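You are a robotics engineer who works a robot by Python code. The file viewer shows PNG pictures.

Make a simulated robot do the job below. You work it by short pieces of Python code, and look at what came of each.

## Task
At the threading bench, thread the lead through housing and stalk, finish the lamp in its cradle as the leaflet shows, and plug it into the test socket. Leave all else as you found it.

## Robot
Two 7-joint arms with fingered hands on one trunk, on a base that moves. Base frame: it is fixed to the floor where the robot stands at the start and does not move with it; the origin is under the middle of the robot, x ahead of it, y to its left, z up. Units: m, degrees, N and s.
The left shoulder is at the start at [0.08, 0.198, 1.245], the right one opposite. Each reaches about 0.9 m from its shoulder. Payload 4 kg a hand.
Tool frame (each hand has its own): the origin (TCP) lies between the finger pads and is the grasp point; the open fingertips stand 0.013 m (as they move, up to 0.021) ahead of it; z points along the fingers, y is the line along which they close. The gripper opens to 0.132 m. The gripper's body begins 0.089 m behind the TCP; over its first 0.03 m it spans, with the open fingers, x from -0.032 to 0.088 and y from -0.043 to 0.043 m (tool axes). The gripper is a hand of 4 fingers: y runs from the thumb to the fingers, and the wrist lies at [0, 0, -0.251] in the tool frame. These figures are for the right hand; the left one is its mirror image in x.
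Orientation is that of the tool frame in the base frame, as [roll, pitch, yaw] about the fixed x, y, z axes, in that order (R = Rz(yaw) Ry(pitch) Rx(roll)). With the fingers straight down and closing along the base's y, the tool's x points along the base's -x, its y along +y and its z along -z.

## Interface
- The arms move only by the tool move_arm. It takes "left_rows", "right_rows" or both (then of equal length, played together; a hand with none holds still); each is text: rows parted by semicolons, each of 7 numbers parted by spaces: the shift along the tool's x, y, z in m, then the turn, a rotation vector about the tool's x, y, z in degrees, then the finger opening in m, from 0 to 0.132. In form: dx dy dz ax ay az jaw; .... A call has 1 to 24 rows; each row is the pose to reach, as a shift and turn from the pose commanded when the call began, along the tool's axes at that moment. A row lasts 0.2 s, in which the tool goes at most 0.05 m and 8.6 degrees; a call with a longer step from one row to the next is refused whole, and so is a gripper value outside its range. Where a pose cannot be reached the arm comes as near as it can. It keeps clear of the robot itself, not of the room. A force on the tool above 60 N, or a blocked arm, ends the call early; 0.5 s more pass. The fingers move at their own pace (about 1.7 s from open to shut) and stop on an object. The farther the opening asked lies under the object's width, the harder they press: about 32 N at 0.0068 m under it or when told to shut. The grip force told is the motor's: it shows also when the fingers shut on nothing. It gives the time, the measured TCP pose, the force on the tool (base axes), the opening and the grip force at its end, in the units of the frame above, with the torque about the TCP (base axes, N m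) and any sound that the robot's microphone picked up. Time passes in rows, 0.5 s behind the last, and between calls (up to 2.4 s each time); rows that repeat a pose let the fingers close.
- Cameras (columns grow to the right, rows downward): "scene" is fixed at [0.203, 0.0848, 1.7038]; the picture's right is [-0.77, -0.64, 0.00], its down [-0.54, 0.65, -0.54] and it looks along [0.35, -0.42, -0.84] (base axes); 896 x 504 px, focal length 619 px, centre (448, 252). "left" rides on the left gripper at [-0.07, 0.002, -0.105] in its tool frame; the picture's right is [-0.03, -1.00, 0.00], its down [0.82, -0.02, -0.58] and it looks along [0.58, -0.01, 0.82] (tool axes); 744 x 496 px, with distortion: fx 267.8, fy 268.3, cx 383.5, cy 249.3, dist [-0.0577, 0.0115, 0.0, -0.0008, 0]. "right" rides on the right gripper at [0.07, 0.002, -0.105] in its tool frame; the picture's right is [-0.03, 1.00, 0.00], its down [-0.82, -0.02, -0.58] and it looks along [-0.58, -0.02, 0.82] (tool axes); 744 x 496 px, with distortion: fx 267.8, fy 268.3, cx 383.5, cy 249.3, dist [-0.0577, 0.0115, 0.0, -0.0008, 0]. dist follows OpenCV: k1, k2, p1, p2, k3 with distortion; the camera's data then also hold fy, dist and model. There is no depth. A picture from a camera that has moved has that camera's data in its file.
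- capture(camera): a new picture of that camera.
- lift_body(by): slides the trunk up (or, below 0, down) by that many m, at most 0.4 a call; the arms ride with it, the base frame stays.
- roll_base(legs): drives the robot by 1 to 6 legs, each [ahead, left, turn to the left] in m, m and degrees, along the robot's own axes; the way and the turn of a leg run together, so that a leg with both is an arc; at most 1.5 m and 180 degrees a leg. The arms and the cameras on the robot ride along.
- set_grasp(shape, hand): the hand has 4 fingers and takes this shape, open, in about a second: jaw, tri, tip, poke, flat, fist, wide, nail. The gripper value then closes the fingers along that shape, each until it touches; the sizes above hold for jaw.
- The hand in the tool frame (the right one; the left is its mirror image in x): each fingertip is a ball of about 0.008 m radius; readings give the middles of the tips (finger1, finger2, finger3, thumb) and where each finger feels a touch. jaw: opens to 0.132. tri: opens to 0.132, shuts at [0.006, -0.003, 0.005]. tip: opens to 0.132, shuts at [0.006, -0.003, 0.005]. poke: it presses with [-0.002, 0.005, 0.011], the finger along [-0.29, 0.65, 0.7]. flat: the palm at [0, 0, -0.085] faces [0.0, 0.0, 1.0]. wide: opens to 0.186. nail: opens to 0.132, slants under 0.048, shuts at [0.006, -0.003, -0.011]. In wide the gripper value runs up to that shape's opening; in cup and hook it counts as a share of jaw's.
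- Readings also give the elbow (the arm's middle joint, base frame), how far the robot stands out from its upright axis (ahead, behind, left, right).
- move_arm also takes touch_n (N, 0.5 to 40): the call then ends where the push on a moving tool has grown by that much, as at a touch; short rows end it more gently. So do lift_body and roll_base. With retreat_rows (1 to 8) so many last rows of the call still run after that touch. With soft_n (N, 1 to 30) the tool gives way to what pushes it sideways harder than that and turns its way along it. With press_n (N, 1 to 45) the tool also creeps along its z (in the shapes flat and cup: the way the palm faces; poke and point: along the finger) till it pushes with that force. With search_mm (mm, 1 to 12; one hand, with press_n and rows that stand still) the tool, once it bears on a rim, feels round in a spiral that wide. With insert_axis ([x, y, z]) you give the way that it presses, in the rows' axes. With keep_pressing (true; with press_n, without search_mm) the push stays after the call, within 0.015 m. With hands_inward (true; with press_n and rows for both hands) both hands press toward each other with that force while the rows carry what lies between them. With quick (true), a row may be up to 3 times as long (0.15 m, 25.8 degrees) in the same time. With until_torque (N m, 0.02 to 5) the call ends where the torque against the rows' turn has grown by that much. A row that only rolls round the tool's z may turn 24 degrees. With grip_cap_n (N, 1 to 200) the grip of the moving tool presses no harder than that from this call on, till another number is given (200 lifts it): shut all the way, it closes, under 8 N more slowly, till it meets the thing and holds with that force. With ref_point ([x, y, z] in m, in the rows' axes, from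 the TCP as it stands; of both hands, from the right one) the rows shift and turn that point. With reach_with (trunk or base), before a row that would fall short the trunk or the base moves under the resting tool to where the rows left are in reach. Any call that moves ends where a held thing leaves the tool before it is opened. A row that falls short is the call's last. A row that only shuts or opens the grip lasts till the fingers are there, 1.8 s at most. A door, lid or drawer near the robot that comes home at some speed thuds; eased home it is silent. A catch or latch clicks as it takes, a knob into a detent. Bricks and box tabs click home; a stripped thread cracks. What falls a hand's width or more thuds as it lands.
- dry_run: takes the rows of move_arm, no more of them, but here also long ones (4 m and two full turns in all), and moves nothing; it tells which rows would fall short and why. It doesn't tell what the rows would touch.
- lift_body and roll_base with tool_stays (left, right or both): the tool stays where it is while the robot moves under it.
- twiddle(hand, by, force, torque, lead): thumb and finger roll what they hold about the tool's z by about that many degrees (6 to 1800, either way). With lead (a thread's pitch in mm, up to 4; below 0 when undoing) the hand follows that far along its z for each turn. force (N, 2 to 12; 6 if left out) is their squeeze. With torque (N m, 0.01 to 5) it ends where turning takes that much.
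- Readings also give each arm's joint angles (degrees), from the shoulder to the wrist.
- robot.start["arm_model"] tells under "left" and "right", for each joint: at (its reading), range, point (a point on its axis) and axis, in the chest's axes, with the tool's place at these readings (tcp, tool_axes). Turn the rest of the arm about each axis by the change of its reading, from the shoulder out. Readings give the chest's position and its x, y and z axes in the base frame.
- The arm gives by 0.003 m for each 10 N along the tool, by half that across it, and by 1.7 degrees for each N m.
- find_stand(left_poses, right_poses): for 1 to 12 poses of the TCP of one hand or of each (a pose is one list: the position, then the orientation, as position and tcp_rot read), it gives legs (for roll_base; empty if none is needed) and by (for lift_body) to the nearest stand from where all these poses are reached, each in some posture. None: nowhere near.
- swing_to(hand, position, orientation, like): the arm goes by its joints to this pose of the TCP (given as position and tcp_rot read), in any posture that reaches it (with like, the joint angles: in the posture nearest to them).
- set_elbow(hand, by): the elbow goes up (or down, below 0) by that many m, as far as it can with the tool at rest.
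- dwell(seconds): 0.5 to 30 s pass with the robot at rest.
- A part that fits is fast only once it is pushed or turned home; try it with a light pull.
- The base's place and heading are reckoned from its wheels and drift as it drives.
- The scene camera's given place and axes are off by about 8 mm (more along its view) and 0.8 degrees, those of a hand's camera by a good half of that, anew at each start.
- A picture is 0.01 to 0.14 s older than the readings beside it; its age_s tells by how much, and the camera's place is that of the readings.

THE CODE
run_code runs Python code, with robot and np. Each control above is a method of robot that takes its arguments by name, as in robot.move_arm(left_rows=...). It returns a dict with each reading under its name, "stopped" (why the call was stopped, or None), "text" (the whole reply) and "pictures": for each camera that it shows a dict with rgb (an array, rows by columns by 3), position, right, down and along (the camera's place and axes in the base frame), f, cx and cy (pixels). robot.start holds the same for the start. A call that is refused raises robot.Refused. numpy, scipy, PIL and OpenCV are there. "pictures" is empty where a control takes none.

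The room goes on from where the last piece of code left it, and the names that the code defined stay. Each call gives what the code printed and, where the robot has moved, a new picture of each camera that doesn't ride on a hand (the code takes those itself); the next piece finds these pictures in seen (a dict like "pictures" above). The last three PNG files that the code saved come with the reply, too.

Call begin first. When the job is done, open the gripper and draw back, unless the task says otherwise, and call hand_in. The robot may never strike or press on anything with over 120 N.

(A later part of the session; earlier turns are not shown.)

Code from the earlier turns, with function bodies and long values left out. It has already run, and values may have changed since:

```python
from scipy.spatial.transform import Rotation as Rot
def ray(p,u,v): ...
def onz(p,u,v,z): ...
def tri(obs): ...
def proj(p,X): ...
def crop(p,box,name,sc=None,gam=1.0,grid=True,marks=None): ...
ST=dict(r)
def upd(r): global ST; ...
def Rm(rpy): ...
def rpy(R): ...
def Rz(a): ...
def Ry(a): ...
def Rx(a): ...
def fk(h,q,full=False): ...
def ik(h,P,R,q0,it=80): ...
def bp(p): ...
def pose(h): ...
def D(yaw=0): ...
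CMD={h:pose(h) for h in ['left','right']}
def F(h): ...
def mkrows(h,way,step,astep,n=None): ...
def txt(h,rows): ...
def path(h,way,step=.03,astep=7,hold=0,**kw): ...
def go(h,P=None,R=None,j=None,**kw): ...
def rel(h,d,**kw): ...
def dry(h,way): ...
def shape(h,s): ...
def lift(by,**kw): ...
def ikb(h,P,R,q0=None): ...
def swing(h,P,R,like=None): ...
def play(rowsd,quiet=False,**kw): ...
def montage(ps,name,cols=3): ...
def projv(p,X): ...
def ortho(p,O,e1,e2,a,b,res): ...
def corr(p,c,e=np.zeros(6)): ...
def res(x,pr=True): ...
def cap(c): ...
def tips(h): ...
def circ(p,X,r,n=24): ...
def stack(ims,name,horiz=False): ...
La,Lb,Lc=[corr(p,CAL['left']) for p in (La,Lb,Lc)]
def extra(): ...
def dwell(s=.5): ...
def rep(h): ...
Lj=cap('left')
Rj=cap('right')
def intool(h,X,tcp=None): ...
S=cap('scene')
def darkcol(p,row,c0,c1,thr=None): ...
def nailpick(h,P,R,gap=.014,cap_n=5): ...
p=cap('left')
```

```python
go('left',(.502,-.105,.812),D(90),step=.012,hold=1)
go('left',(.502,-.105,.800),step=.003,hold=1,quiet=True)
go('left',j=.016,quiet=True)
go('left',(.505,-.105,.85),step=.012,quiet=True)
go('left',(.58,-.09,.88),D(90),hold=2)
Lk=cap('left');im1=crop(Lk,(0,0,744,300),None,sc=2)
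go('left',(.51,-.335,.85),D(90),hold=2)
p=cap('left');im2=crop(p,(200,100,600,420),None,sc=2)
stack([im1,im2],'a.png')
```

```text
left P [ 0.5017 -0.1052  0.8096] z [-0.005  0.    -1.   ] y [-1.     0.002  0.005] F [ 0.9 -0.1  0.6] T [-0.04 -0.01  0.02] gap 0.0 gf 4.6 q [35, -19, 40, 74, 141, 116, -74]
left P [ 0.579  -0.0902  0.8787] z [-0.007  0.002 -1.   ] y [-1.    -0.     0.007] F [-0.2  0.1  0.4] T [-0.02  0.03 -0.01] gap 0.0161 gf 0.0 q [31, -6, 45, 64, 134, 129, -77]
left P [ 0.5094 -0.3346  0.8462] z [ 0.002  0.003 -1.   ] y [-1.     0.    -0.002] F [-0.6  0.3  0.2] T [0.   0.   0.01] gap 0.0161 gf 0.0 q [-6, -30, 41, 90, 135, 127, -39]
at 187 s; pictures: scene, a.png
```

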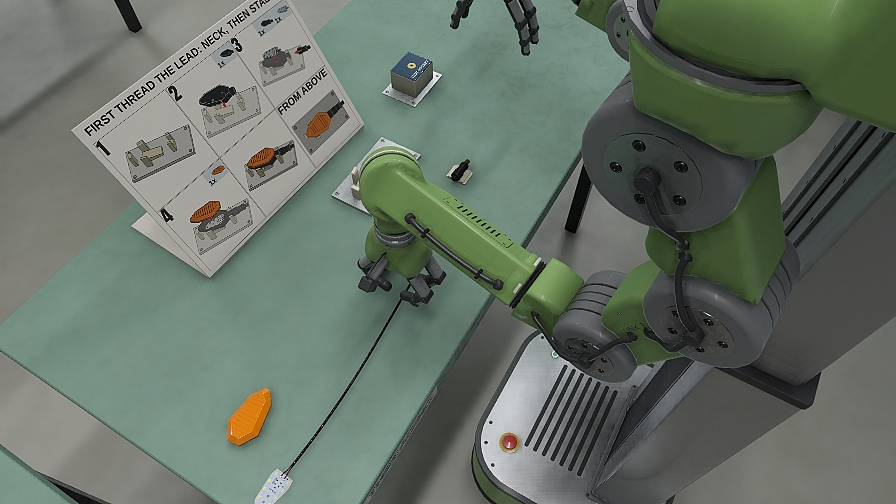

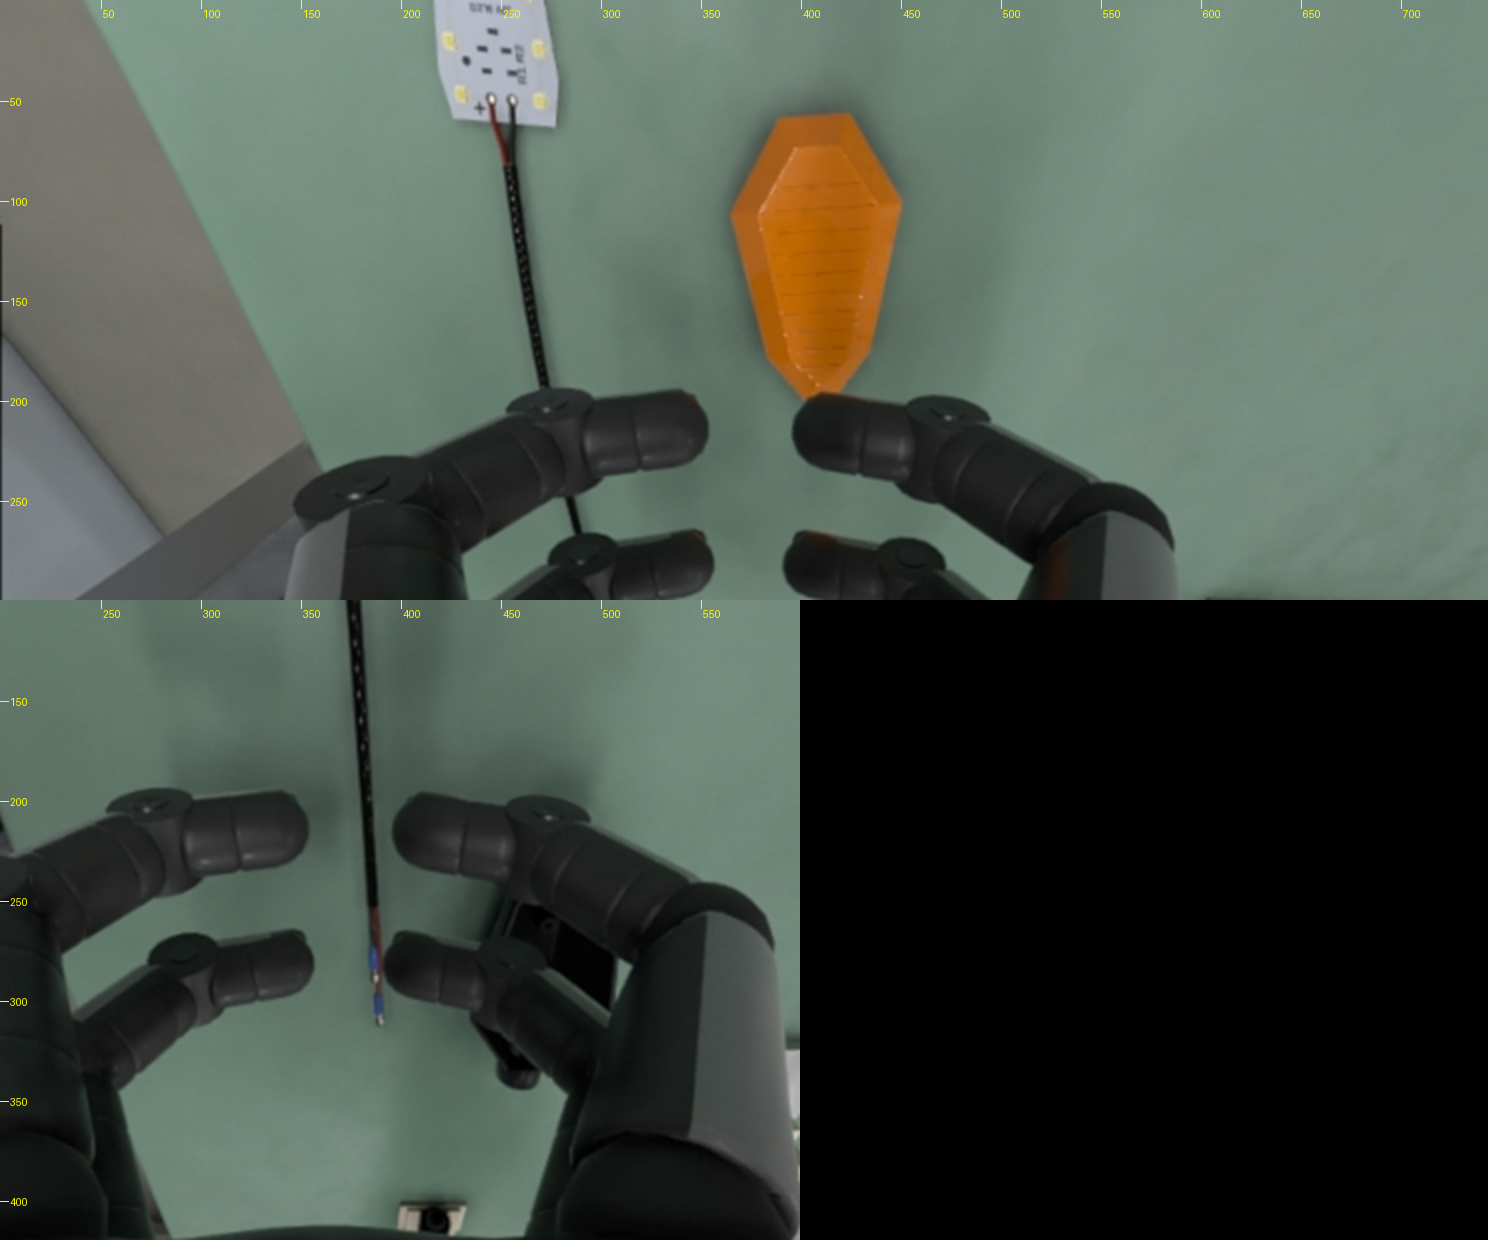

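```python
pts=[onz(p,darkcol(p,row,360,394),row,.8018) for row in [110,150,175,245]];print(pts,onz(p,389.3,311.5,.8018))
c=np.polyfit([x[1] for x in pts],[x[0] for x in pts],1);vg=-.318
print(c,np.polyval(c,vg))
nailpick('left',(np.polyval(c,vg),vg),D(90-np.degrees(np.arctan(c[0]))),gap=.012,cap_n=8)
rel('left',(0,0,.012),step=.004,quiet=True)
go('left',(.52,-.315,.845),step=.008,quiet=True)
go('left',(.577,-.305,.845),D(90),step=.008,hold=2)
go('right',(.60,-.66,.93),D(90),quiet=True)
go('right',(.59,-.54,.87),Rx(15)@D(90),hold=2)
dwell()
Lm=cap('left');Rm_=cap('right')
stack([crop(Lm,(290,180,460,420),None,sc=4,gam=.55),crop(Rm_,(290,180,460,420),None,sc=4,gam=.55)],'a.png',True)
```

```text
[array([ 0.5103, -0.2842,  0.8018]), array([ 0.512 , -0.3047,  0.8018]), array([ 0.5131, -0.3192,  0.8018]), array([ 0.5174, -0.369 ,  0.8018])] [ 0.5221 -0.4362  0.8018]
[-0.0834  0.4866] 0.5131032721695704
left P [ 0.5128 -0.318   0.7974] z [ 0.002 -0.002 -1.   ] y [-0.996 -0.089 -0.002] F [-1.7  0.2  6.9] T [-0.04 -0.01 -0.01] gap 0.0 gf 7.9 q [-3, -25, 33, 86, 142, 115, -31]
  > left_touch: [[-0.0173, 0.0066, -0.0021], [0.0177, 0.0076, -0.0021], [0.0173, -0.0076, -0.0023], [-0.0202, -0.004, -0.0023]]
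left P [ 0.5763 -0.3069  0.8435] z [-0.003  0.005 -1.   ] y [-1.     0.002  0.003] F [0.  0.1 0.4] T [-0.   -0.01 -0.04] gap 0.0 gf 7.6 q [0, -16, 39, 78, 135, 126, -44]
right P [ 0.5887 -0.5397  0.8677] z [ 0.001  0.254 -0.967] y [-1.    -0.001 -0.002] F [ 0.4 -0.2 -1.1] T [ 0.03 -0.01 -0.02] gap 0.1319 gf 0.1 q [-15, -14, 44, 71, 153, 120, -24]
at 202 s; pictures: scene, a.png
```

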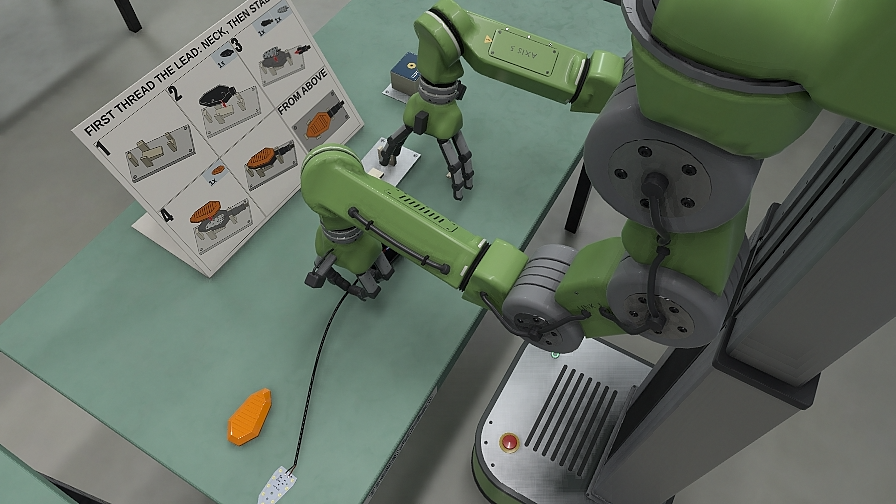

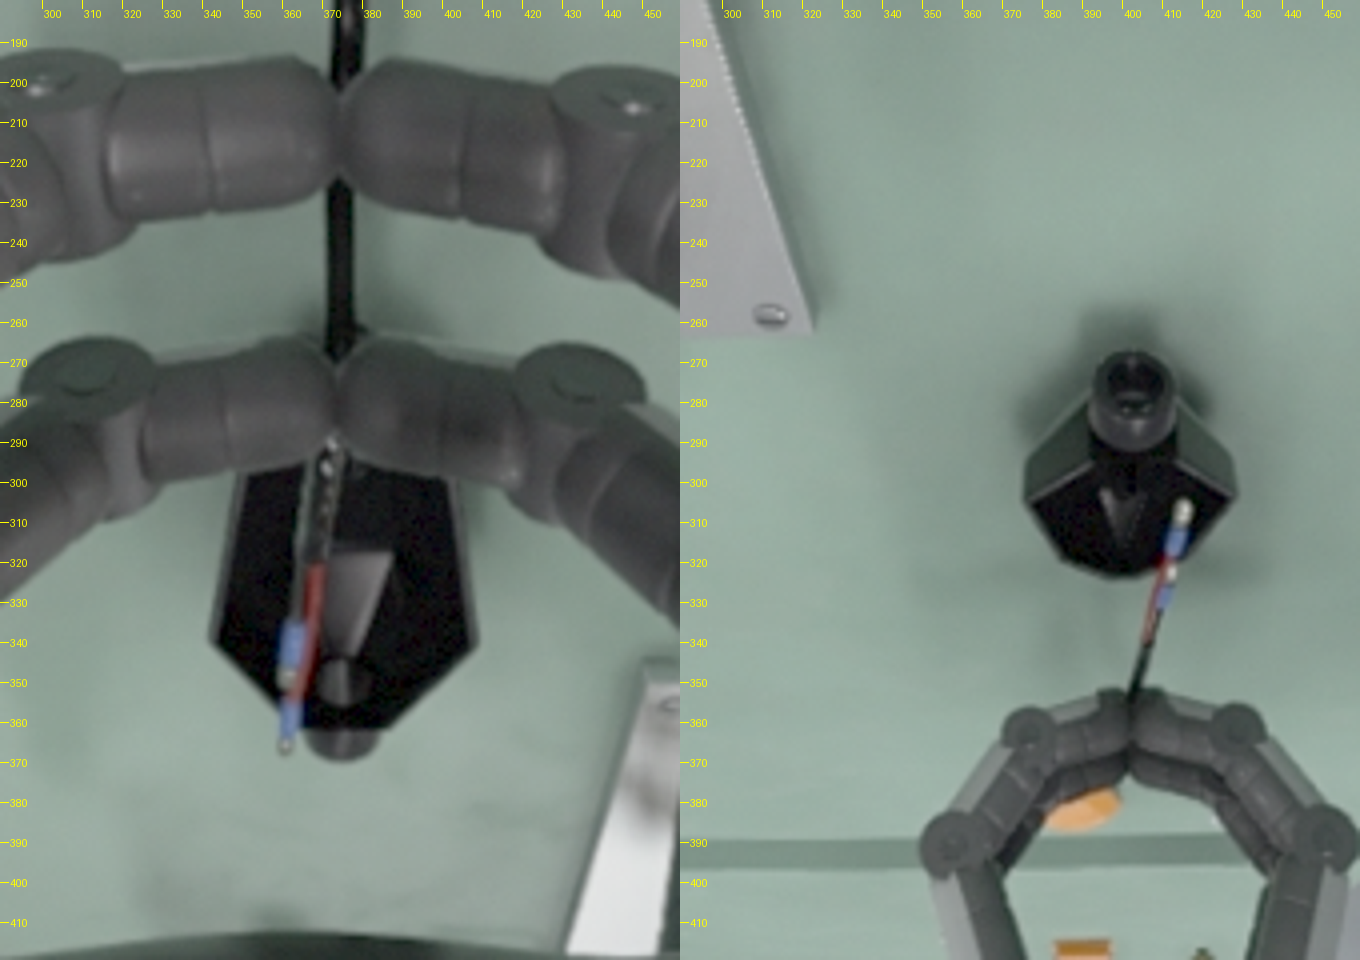

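```python
for nm,a,b in [('tip',(360.5,367),(415.5,305)),('sheath',(368.5,320),(406,340))]:
    X,e=tri([(Lm,*a),(Rm_,*b)]);print(nm,X,e,intool('left',X,Lm['tcp']))
print('outer',tri([(La,331.5,156),(Lb,458.5,158),(Rm_,403,275.5)]))
print('corner far',tri([(Lm,409.5,340),(Rm_,375,304.5)]),'near',tri([(Lm,341.5,339),(Rm_,428.7,303.5)]))
for v in (-.426,-.429,-.432):
    out=[]
    for pp,uv in [(Lm,(374.8,349.5)),(Lc,(369,323.3))]:
        o,d=ray(pp,*uv);out.append(o+d*(v-o[1])/d[1])
    print(out)
print('rear rim',onz(Lm,375,361.5,.8285),onz(Lb,433.5,161,.8285))
stack([crop(Lm,(335,310,415,380),None,sc=8,gam=.4),crop(Rm_,(365,255,445,325),None,sc=8,gam=.4)],'a.png',True)
```

```text
tip [ 0.5679 -0.4247  0.8383] [0.0001, 0.0001] [0.1183 0.0083 0.0044]
sheath [ 0.5746 -0.3631  0.845 ] [0.0001, 0.0001] [ 0.0567  0.0016 -0.002 ]
outer (array([ 0.5776, -0.4447,  0.8212]), [0.0013, 0.0006, 0.0007])
corner far (array([ 0.6043, -0.4063,  0.8269]), [0.0002, 0.0002]) near (array([ 0.5534, -0.4059,  0.827 ]), [0.0002, 0.0002])
[array([ 0.5782, -0.426 ,  0.8218]), array([ 0.5763, -0.426 ,  0.8212])]
[array([ 0.5782, -0.429 ,  0.8198]), array([ 0.5762, -0.429 ,  0.8188])]
[array([ 0.5781, -0.432 ,  0.8177]), array([ 0.576 , -0.432 ,  0.8163])]
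rear rim [ 0.5786 -0.4326  0.8285] [ 0.5782 -0.4291  0.8285]
at 202 s; pictures: a.png
```

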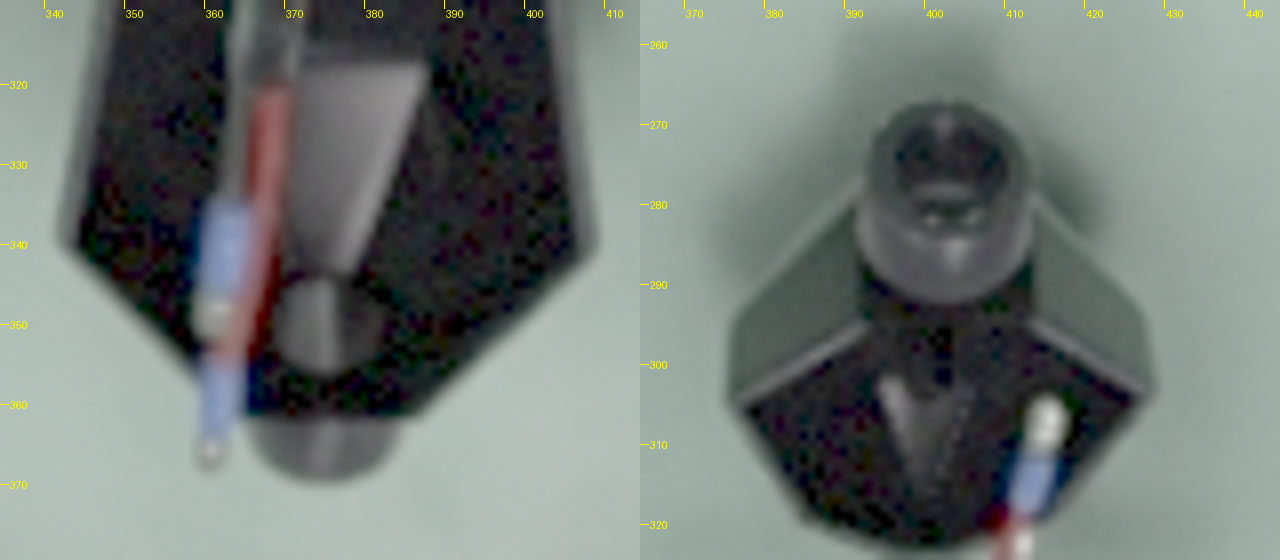

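```python
tipT=np.array([.1183,.0083,.0044]);shT=np.array([.0567,.0016,-.002])
def at(pt,X,R): return np.array(X)-R@np.array(pt)
R_=D(96)
print(R_@(tipT-shT))
go('left',at(tipT,(.578,-.417,.838),R_),R_,step=.005,astep=2,quiet=True)
go('left',at(tipT,(.578,-.419,.8205),R_),R_,step=.004,hold=2)
dwell()
def both(boxL,boxR,name='a.png',gam=.5,sc=6,marks=None):
    global PL,PR
    PL=cap('left');PR=cap('right')
    stack([crop(PL,boxL,None,sc=sc,gam=gam,marks=marks),crop(PR,boxR,None,sc=sc,gam=gam,marks=marks)],name,True)
both((320,280,430,400),(350,250,460,370))
print(proj(PL,(.578,-.419,.8205)),proj(PR,(.578,-.419,.8205)))
```

```text
[-0.0002 -0.062  -0.0064]
left P [ 0.5755 -0.301   0.8235] z [-0.009  0.003 -1.   ] y [-0.996 -0.094  0.009] F [-0.2 -0.3 -1.3] T [ 0.01 -0.02  0.  ] gap 0.0 gf 8.0 q [0, -15, 36, 77, 138, 122, -37]
[362.7154 369.8278] [402.494  290.8774]
at 205 s; pictures: scene, a.png
```

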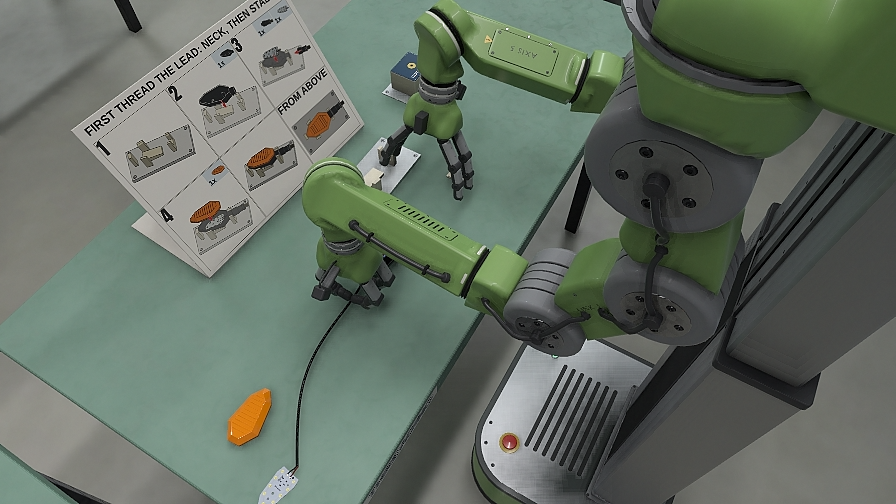

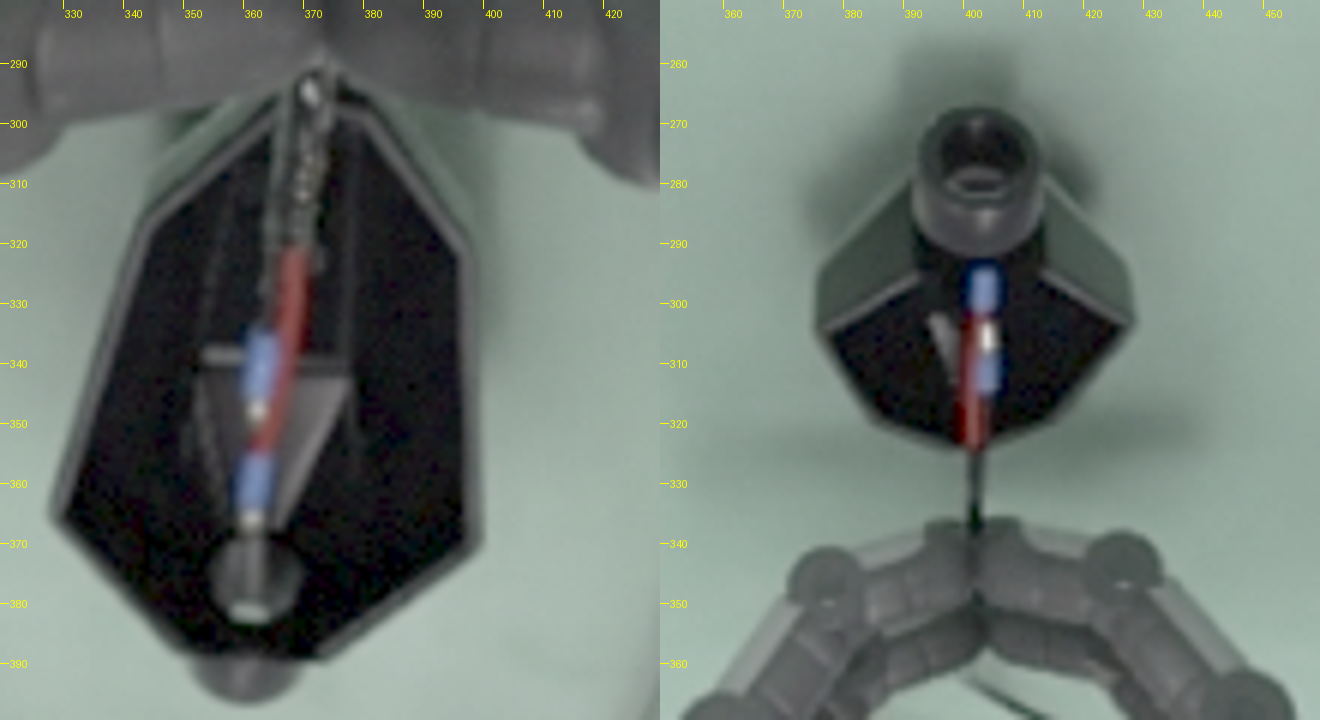

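```python
print(tri([(PL,361.8,355),(PR,403.3,301.5)]),tri([(PL,368.5,321),(PR,401.5,324.5)]))
print([proj(PL,X) for X in [(.5782,-.4295,.8193),(.578,-.4447,.8212)]])
rel('left',(.0006,0,.001),quiet=True,hold=1)
rel('left',(0,-.012,0),step=.002,hold=2,quiet=True)
both((320,280,430,400),(350,250,460,370),'a.png')
rel('left',(0,-.012,0),step=.002,hold=2)
both((320,280,430,400),(350,250,460,370),'b.png')
```

```text
(array([ 0.5764, -0.3997,  0.8208]), [0.0004, 0.0004]) (array([ 0.5776, -0.3578,  0.8256]), [0.0003, 0.0003])
[array([362.0803, 375.8673]), array([360.3265, 388.2151])]
left P [ 0.5749 -0.3244  0.8244] z [-0.004  0.003 -1.   ] y [-0.996 -0.094  0.003] F [ 1.2 -0.8  0.8] T [-0.02  0.01  0.  ] gap 0.0 gf 8.0 q [-4, -15, 35, 78, 138, 122, -33]
at 209 s; pictures: scene, a.png, b.png
```

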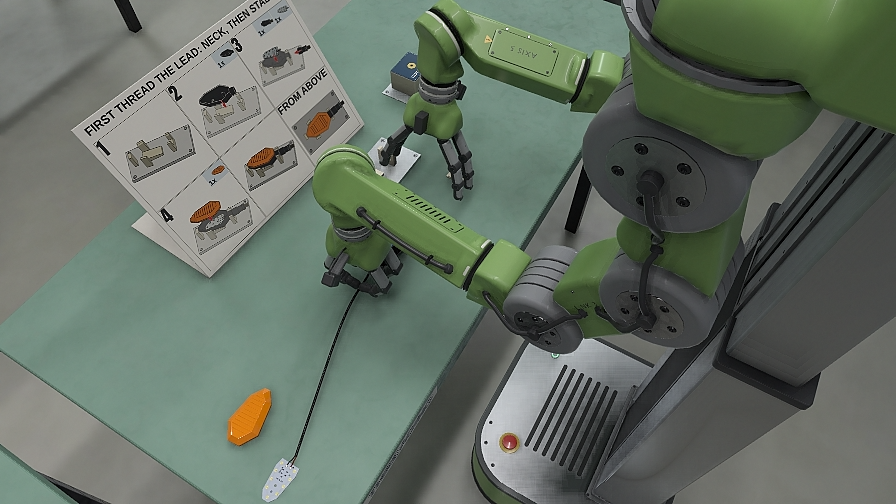

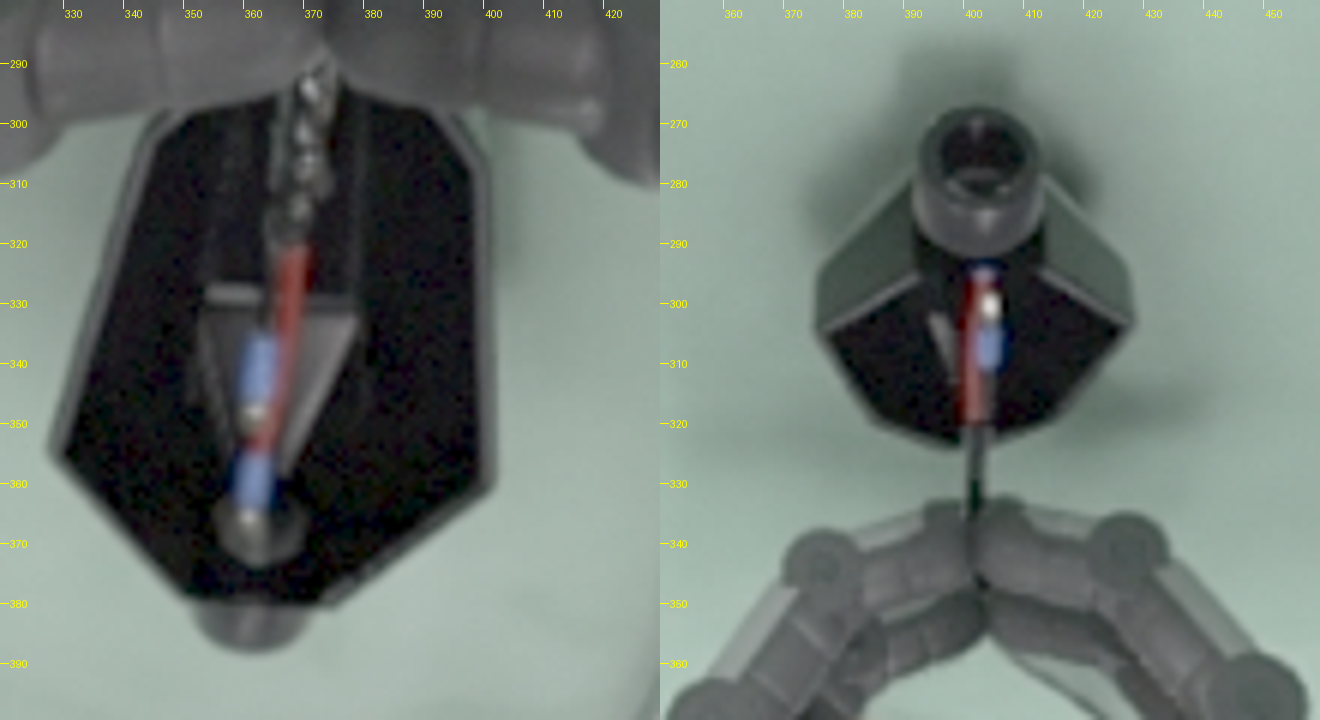

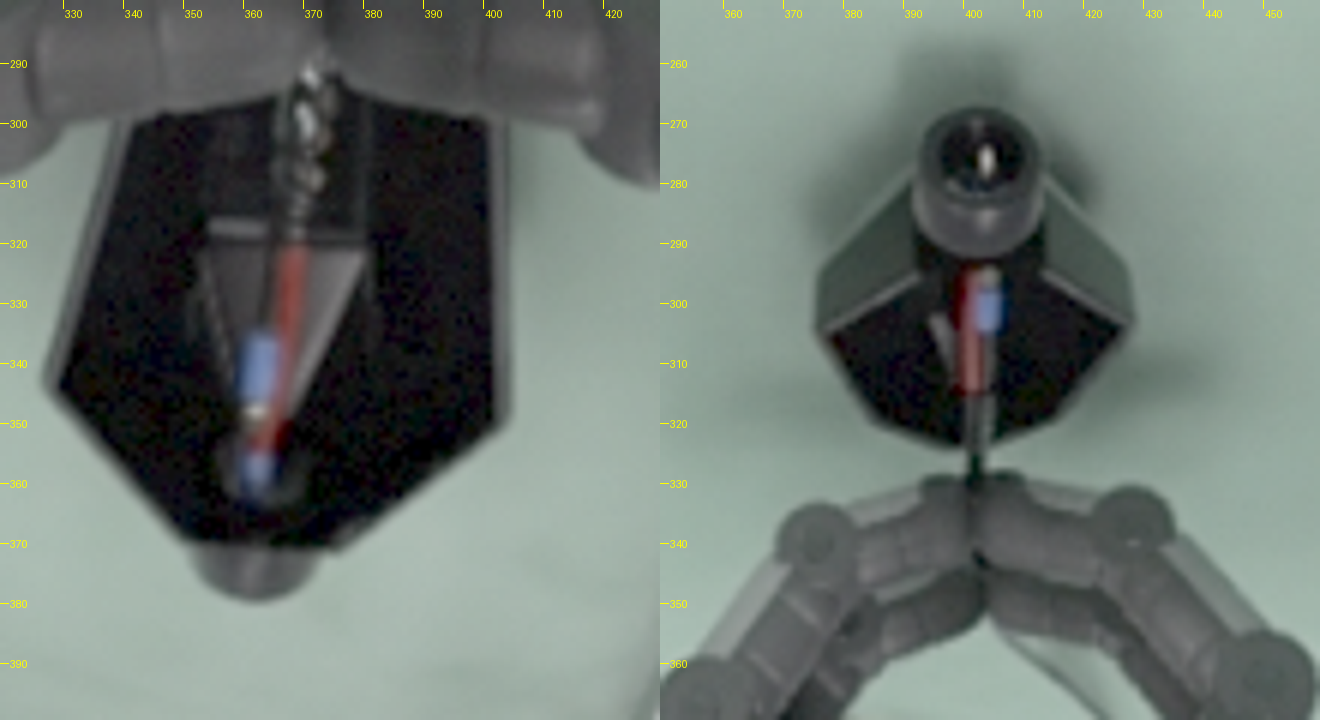

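```python
dirT=(tipT-shT)/np.linalg.norm(tipT-shT)
C0=CMD['left'][0]+CMD['left'][1]@(tipT-dirT*.007);print(C0)
C0=C0+[.0005,0,0]
def feedpose(s,tilt):
    R=Rx(tilt)@D(96);return (at(tipT-dirT*s,C0,R),R,None)
for s_,t_ in [(.02,0),(.035,1.5),(.048,4)]:
    P,R,_=feedpose(s_,t_);print(P,P+R@[.018,0,-.002])
path('left',[feedpose(.02,0),feedpose(.032,1)],step=.002,hold=2)
both((320,260,430,380),(350,230,460,350),'a.png')
path('left',[feedpose(.048,4)],step=.002,hold=2)
both((320,260,430,380),(350,220,460,340),'b.png')
```

```text
[ 0.5786 -0.436   0.8222]
[ 0.5749 -0.3374  0.8246] [ 0.5768 -0.3553  0.8266]
[ 0.5749 -0.3524  0.8252] [ 0.5768 -0.3703  0.8267]
[ 0.5748 -0.3654  0.8266] [ 0.5767 -0.3834  0.8274]
left P [ 0.5759 -0.35    0.8228] z [-0.005  0.017 -1.   ] y [-0.995 -0.105  0.003] F [-0.1 -0.3 -0.3] T [ 0.02  0.02 -0.02] gap 0.0 gf 8.0 q [-8, -14, 34, 77, 137, 122, -28]
left P [ 0.5736 -0.3651  0.8238] z [-0.001  0.074 -0.997] y [-0.995 -0.102 -0.007] F [ 0.6 -0.1 -0.2] T [0.01 0.03 0.01] gap 0.0 gf 8.0 q [-13, -13, 35, 77, 133, 123, -24]
at 214 s; pictures: scene, a.png, b.png
```

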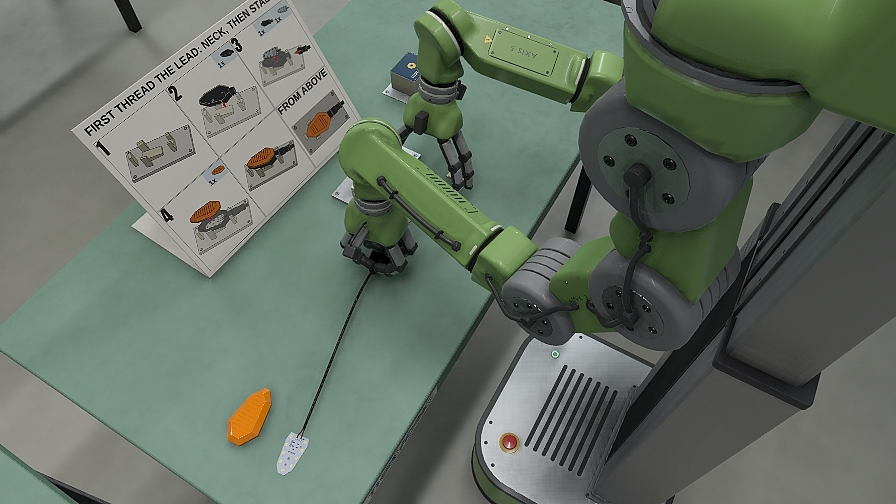

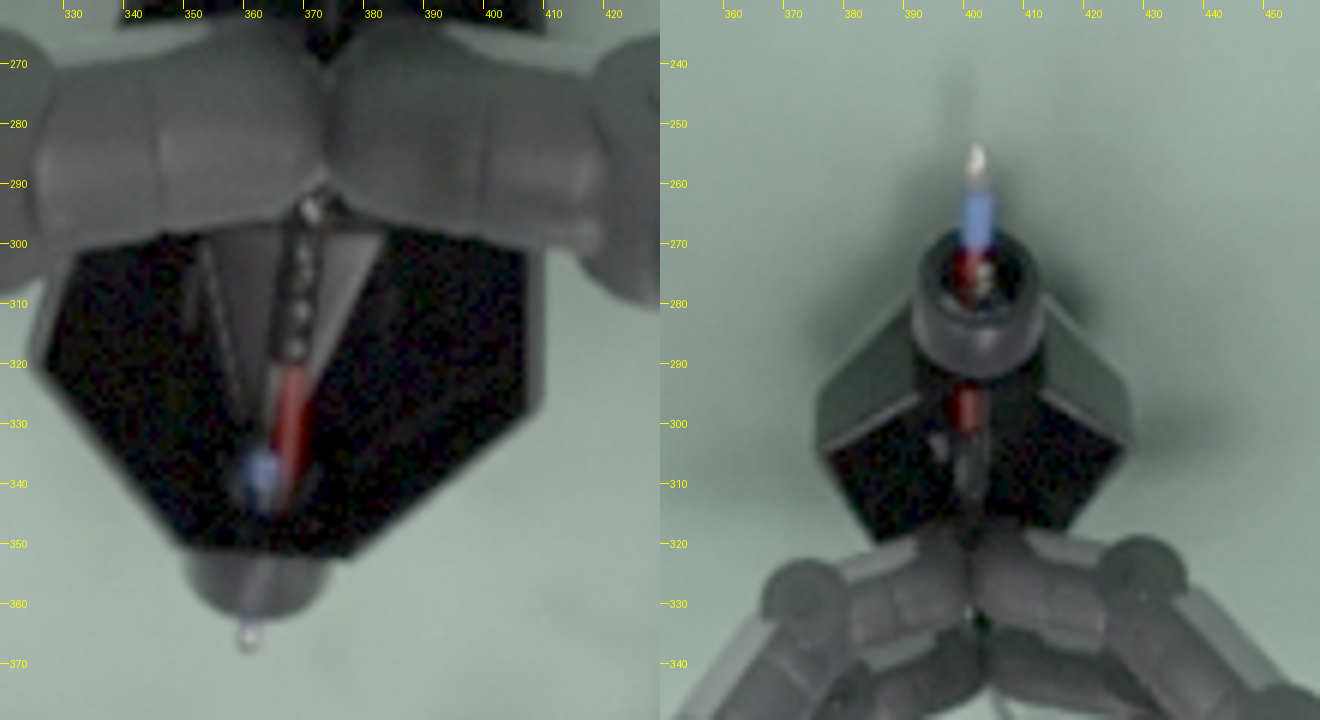

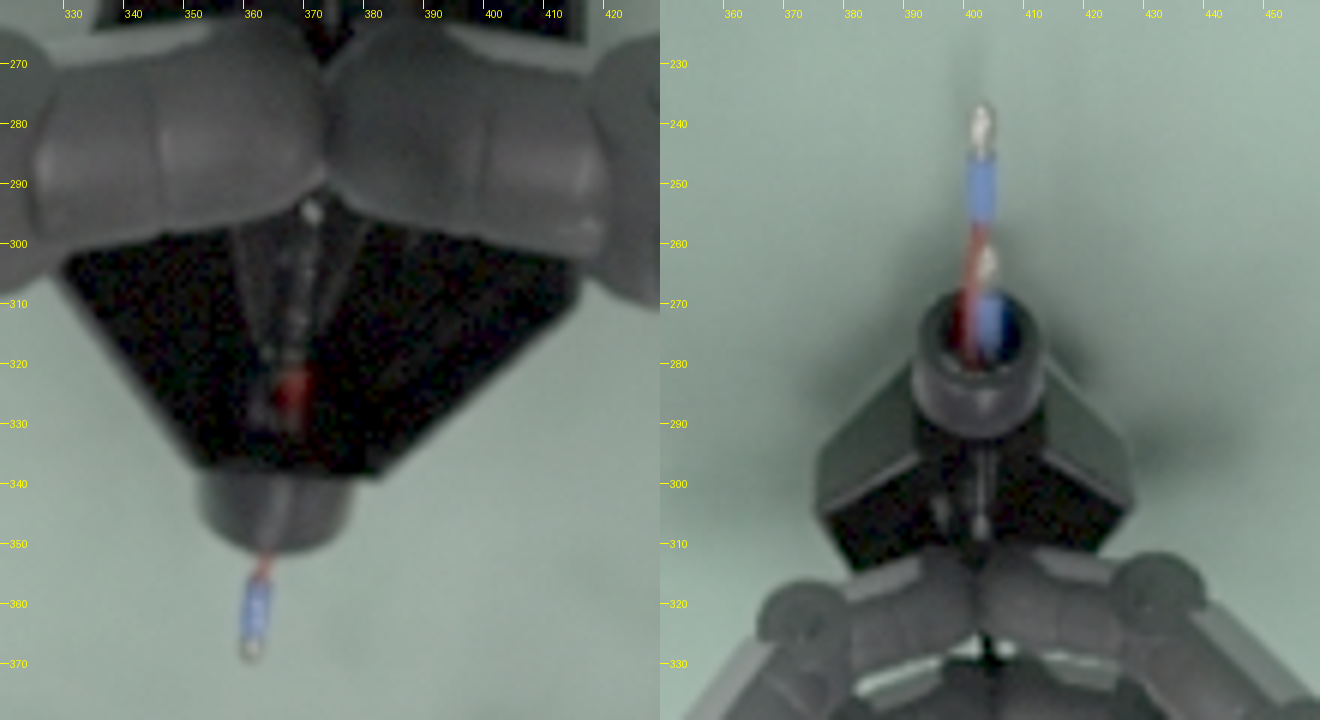

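```python
X1,e=tri([(PL,361.3,369),(PR,402.9,236.3)]);X2,e2_=tri([(PL,362.2,355.3),(PR,402.7,257)]);print(X1,e,X2,e2_)
go('right',(.58,-.53,.87),Rx(12)@D(90),quiet=True)
shape('right','nail');go('right',j=.016,quiet=True);dwell()
Rg=Rx(11)@D(90)
G_=X2+(X1-X2)*.15
Pg=at((-.018,0,-.005),G_,Rg);print(Pg)
dry('right',[(Pg+[0,0,.02],Rg,None),(Pg,Rg,None)])
go('right',Pg+[0,-.004,.02],Rg,step=.01,hold=1)
go('right',Pg,Rg,step=.004,hold=2);dwell()
both((300,280,440,420),(310,170,450,310),sc=5,marks=[X1,X2])
```

```text
[ 0.578  -0.4852  0.8134] [0.0008, 0.0008] [ 0.5775 -0.4647  0.8168] [0.0011, 0.0011]
[ 0.5776 -0.4845  0.808 ]
every row is in reach
right fingertips at the last pose, as now bent (base frame): [[0.639, -0.398, 0.812], [0.633, -0.363, 0.819], [0.664, -0.358, 0.819], [0.67, -0.393, 0.812]]
right P [ 0.5756 -0.4859  0.8257] z [ 0.002  0.191 -0.982] y [-1.     0.    -0.002] F [-0.1 -0.3  0.9] T [-0.05 -0.   -0.02] gap 0.016 gf 0.1 q [-25, -9, 37, 67, 154, 110, -10]
right P [ 0.5763 -0.483   0.8049] z [ 0.003  0.193 -0.981] y [-1.    -0.001 -0.003] F [-0.2 -0.4  0.1] T [0.04 0.01 0.  ] gap 0.016 gf 0.1 q [-25, -7, 34, 65, 156, 106, -8]
at 226 s; pictures: scene, a.png
```

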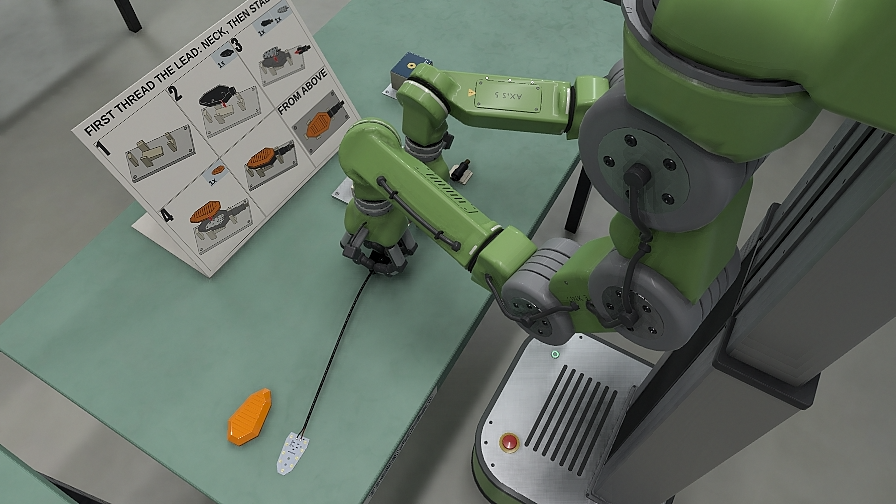

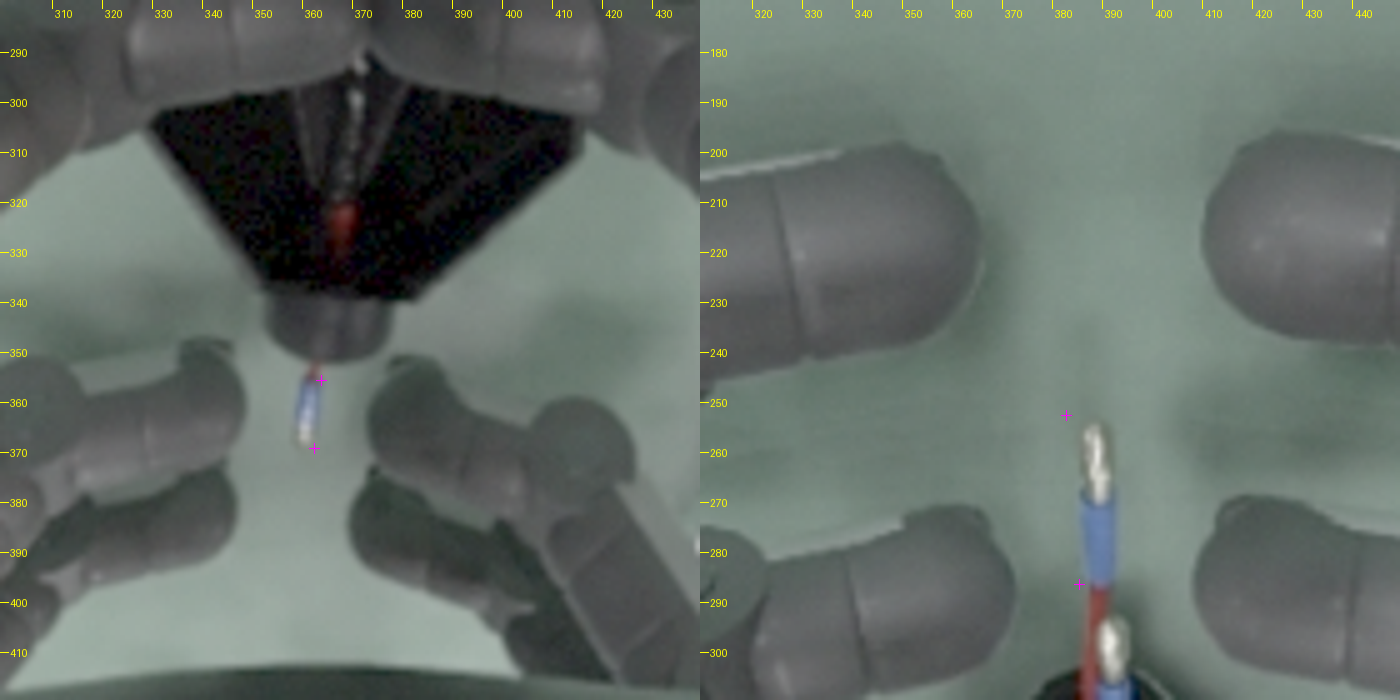

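```python
def settle(h,k=.6):
    dwell(.5);P,R=pose(h);P0,R0=CMD[h]
    CMD[h]=(P0+k*(P-P0),R0@Rot.from_rotvec(k*Rot.from_matrix(R0.T@R).as_rotvec()).as_matrix())
settle('right')
rel('right',(0,0,.001),quiet=True)
go('right',j=0,hold=2,grip_cap_n=12)
print(ST['right_fingertips'])
go('left',j=.014,hold=2,quiet=True)
rel('left',(0,0.005,.03),step=.005,hold=1)
both((280,200,480,400),(290,170,490,370),sc=3)
```

```text
right P [ 0.5761 -0.4837  0.8044] z [ 0.003  0.193 -0.981] y [-1.    -0.001 -0.003] F [-0.2  0.   0.7] T [-0.02 -0.01  0.01] gap 0.0003 gf 12.1 q [-25, -7, 34, 66, 156, 106, -8]
  > right_touch: [-, [-0.0202, 0.0019, -0.0039], [-0.0211, -0.0017, -0.0041], -]
[[0.0184, 0.0051, -0.0121], [-0.0181, 0.0068, -0.0096], [-0.0179, -0.0068, -0.0119], [0.0181, -0.0065, -0.0117]]
left P [ 0.5744 -0.3607  0.8544] z [-0.001  0.074 -0.997] y [-0.995 -0.102 -0.007] F [ 0.1 -0.8 -0.9] T [ 0.02 -0.02 -0.01] gap 0.0141 gf 0.0 q [-12, -15, 40, 78, 129, 130, -30]
  > right_touch: [-, [-0.0211, 0.0016, -0.0037], [-0.0209, -0.002, -0.0042], -]
at 232 s; pictures: scene, a.png
```

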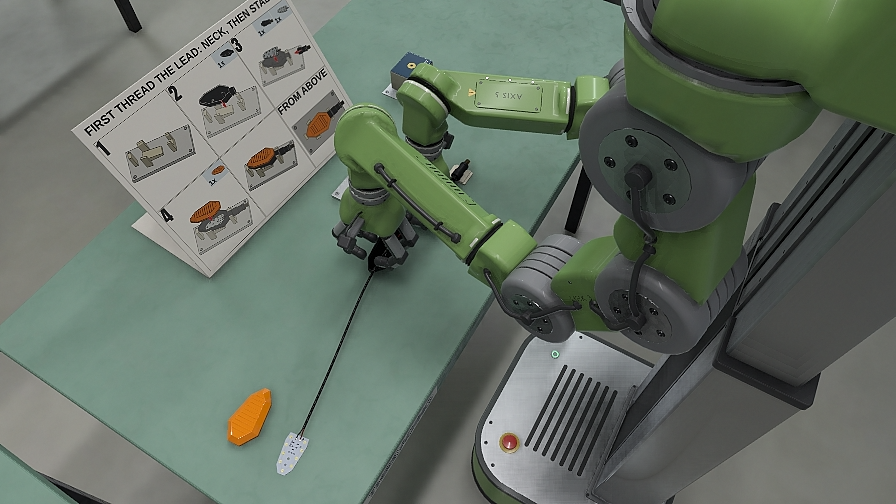

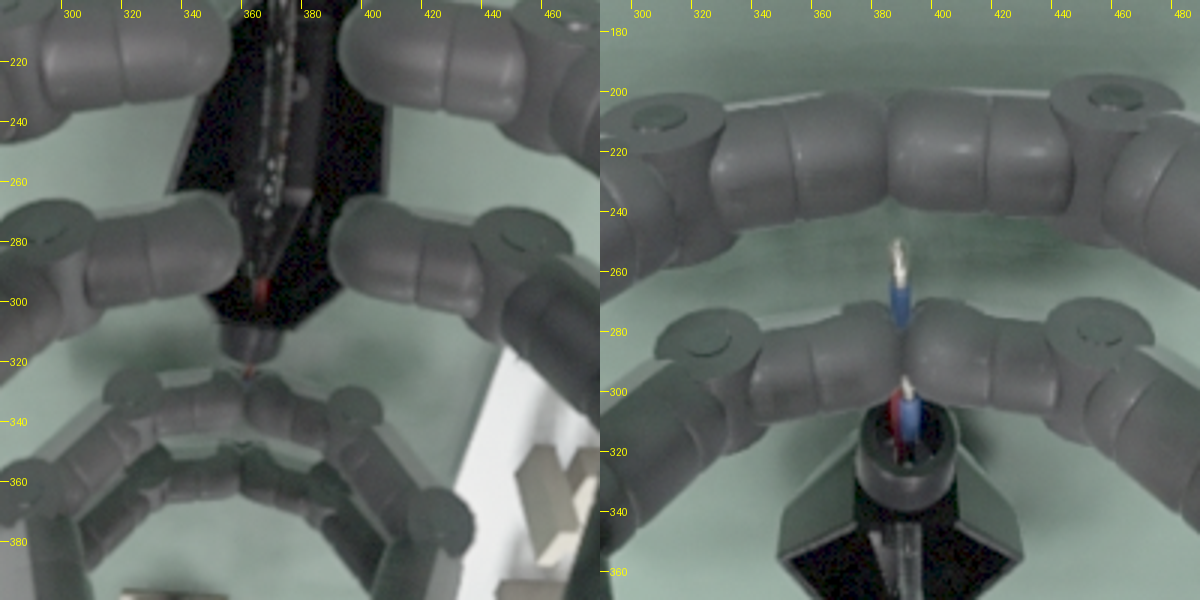

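```python
rel('left',(0,.01,.02),quiet=True)
shape('left','jaw');go('left',j=.075,quiet=True)
Rh=Rx(-7)@D(90)
go('left',(.5783,-.400,.865),Rh,step=.01,hold=1,quiet=True);settle('left')
go('left',(.5783,-.4055,.8275),Rh,step=.005,hold=1,quiet=True);settle('left');rep('left')
both((230,120,520,380),(250,220,540,480),sc=2,gam=.55,marks=[(.6043,-.4063,.8269),(.5534,-.4059,.827)])
crop(PL,(230,120,520,380),'a.png',sc=4,gam=.55,marks=[(.6043,-.4063,.8269),(.5534,-.4059,.827)])
```

```text
left P [ 0.5786 -0.406   0.8274] z [-0.002 -0.127 -0.992] y [-1.    -0.002  0.002] F [ 0.7  1.  -0.1] T [0.   0.01 0.01] gap 0.0754 gf 0.2 q [-11, -12, 33, 78, 146, 120, -29]
at 241 s; pictures: scene, a.png
```

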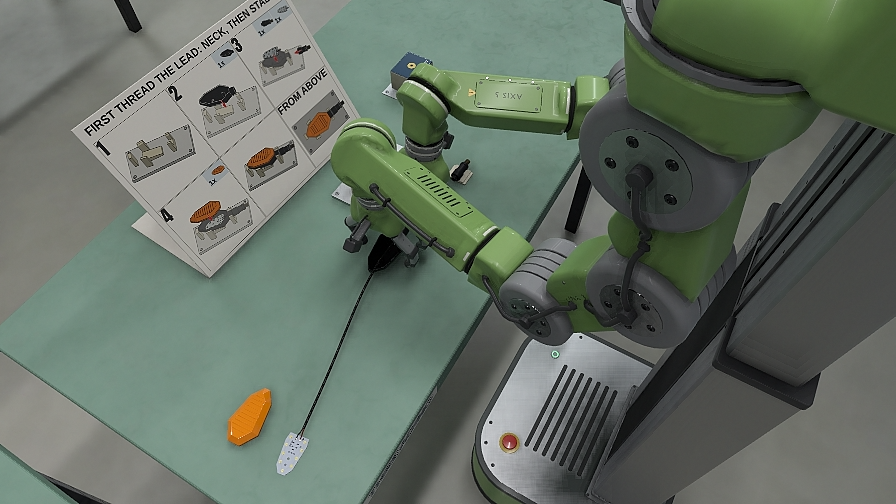

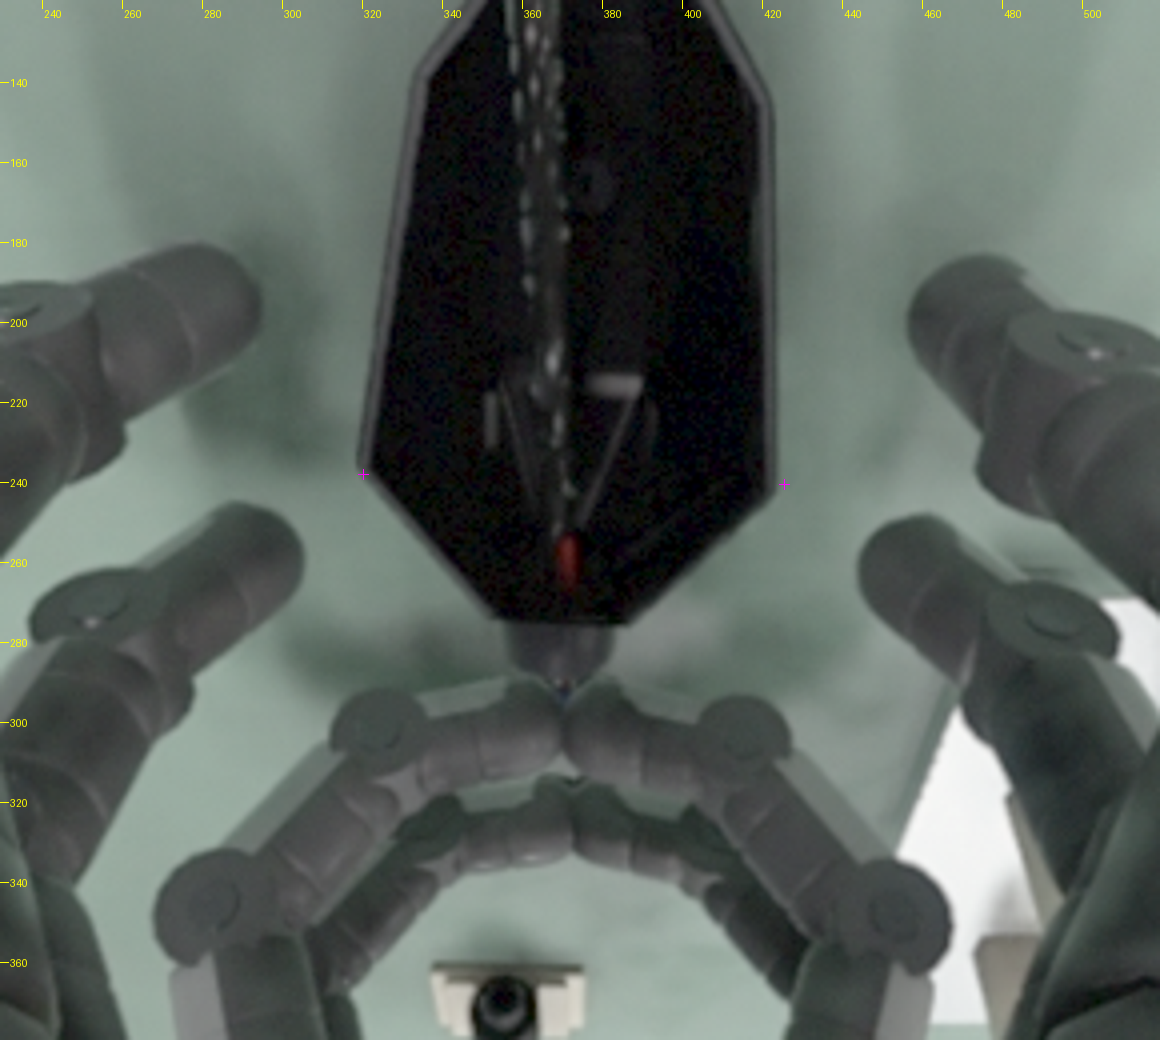

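```python
rel('left',(-.0007,0,0),quiet=True)
go('left',j=.056,quiet=True)
go('left',j=0.0,hold=4,grip_cap_n=7)
dwell(1);rep('left');extra();print(ST['left_fingertips'])
PL=cap('left');crop(PL,(230,60,520,340),'a.png',sc=4,gam=.55,marks=[(.6043,-.4063,.8269),(.5534,-.4059,.827)])
```

```text
left P [ 0.576  -0.4064  0.8266] z [-0.003 -0.127 -0.992] y [-1.    -0.001  0.003] F [ 0.  -0.5 -0.1] T [-0.01 -0.03  0.01] gap 0.0361 gf 7.2 q [-11, -12, 33, 78, 146, 120, -29]
  > left_touch: [[-0.0172, 0.0226, 0.0049], [0.0146, 0.0172, 0.0046], [0.0149, -0.0151, 0.0048], [-0.0176, -0.0222, 0.0047]]
  > right_touch: [-, [-0.02, 0.0015, -0.0038], [-0.0219, -0.0016, -0.0039], -]
left P [ 0.5761 -0.4065  0.8267] z [-0.002 -0.127 -0.992] y [-1.    -0.002  0.002] F [-0.1 -0.5 -0.3] T [ 0.    0.07 -0.03] gap 0.0364 gf 7.3 q [-11, -12, 33, 78, 146, 120, -29]
  > left_touch: [[-0.0163, 0.0231, 0.0043], [0.0145, 0.017, 0.0051], [0.0143, -0.0145, 0.0054], [-0.018, -0.0216, 0.0047]]
  > right_touch: [-, [-0.0199, 0.0021, -0.0035], [-0.0206, -0.0019, -0.0045], -]
[[-0.0182, 0.0285, 0.0045], [0.0172, 0.0226, 0.0042], [0.0175, -0.0201, 0.0052], [-0.0182, -0.0281, 0.0048]]
at 245 s; pictures: scene, a.png
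```

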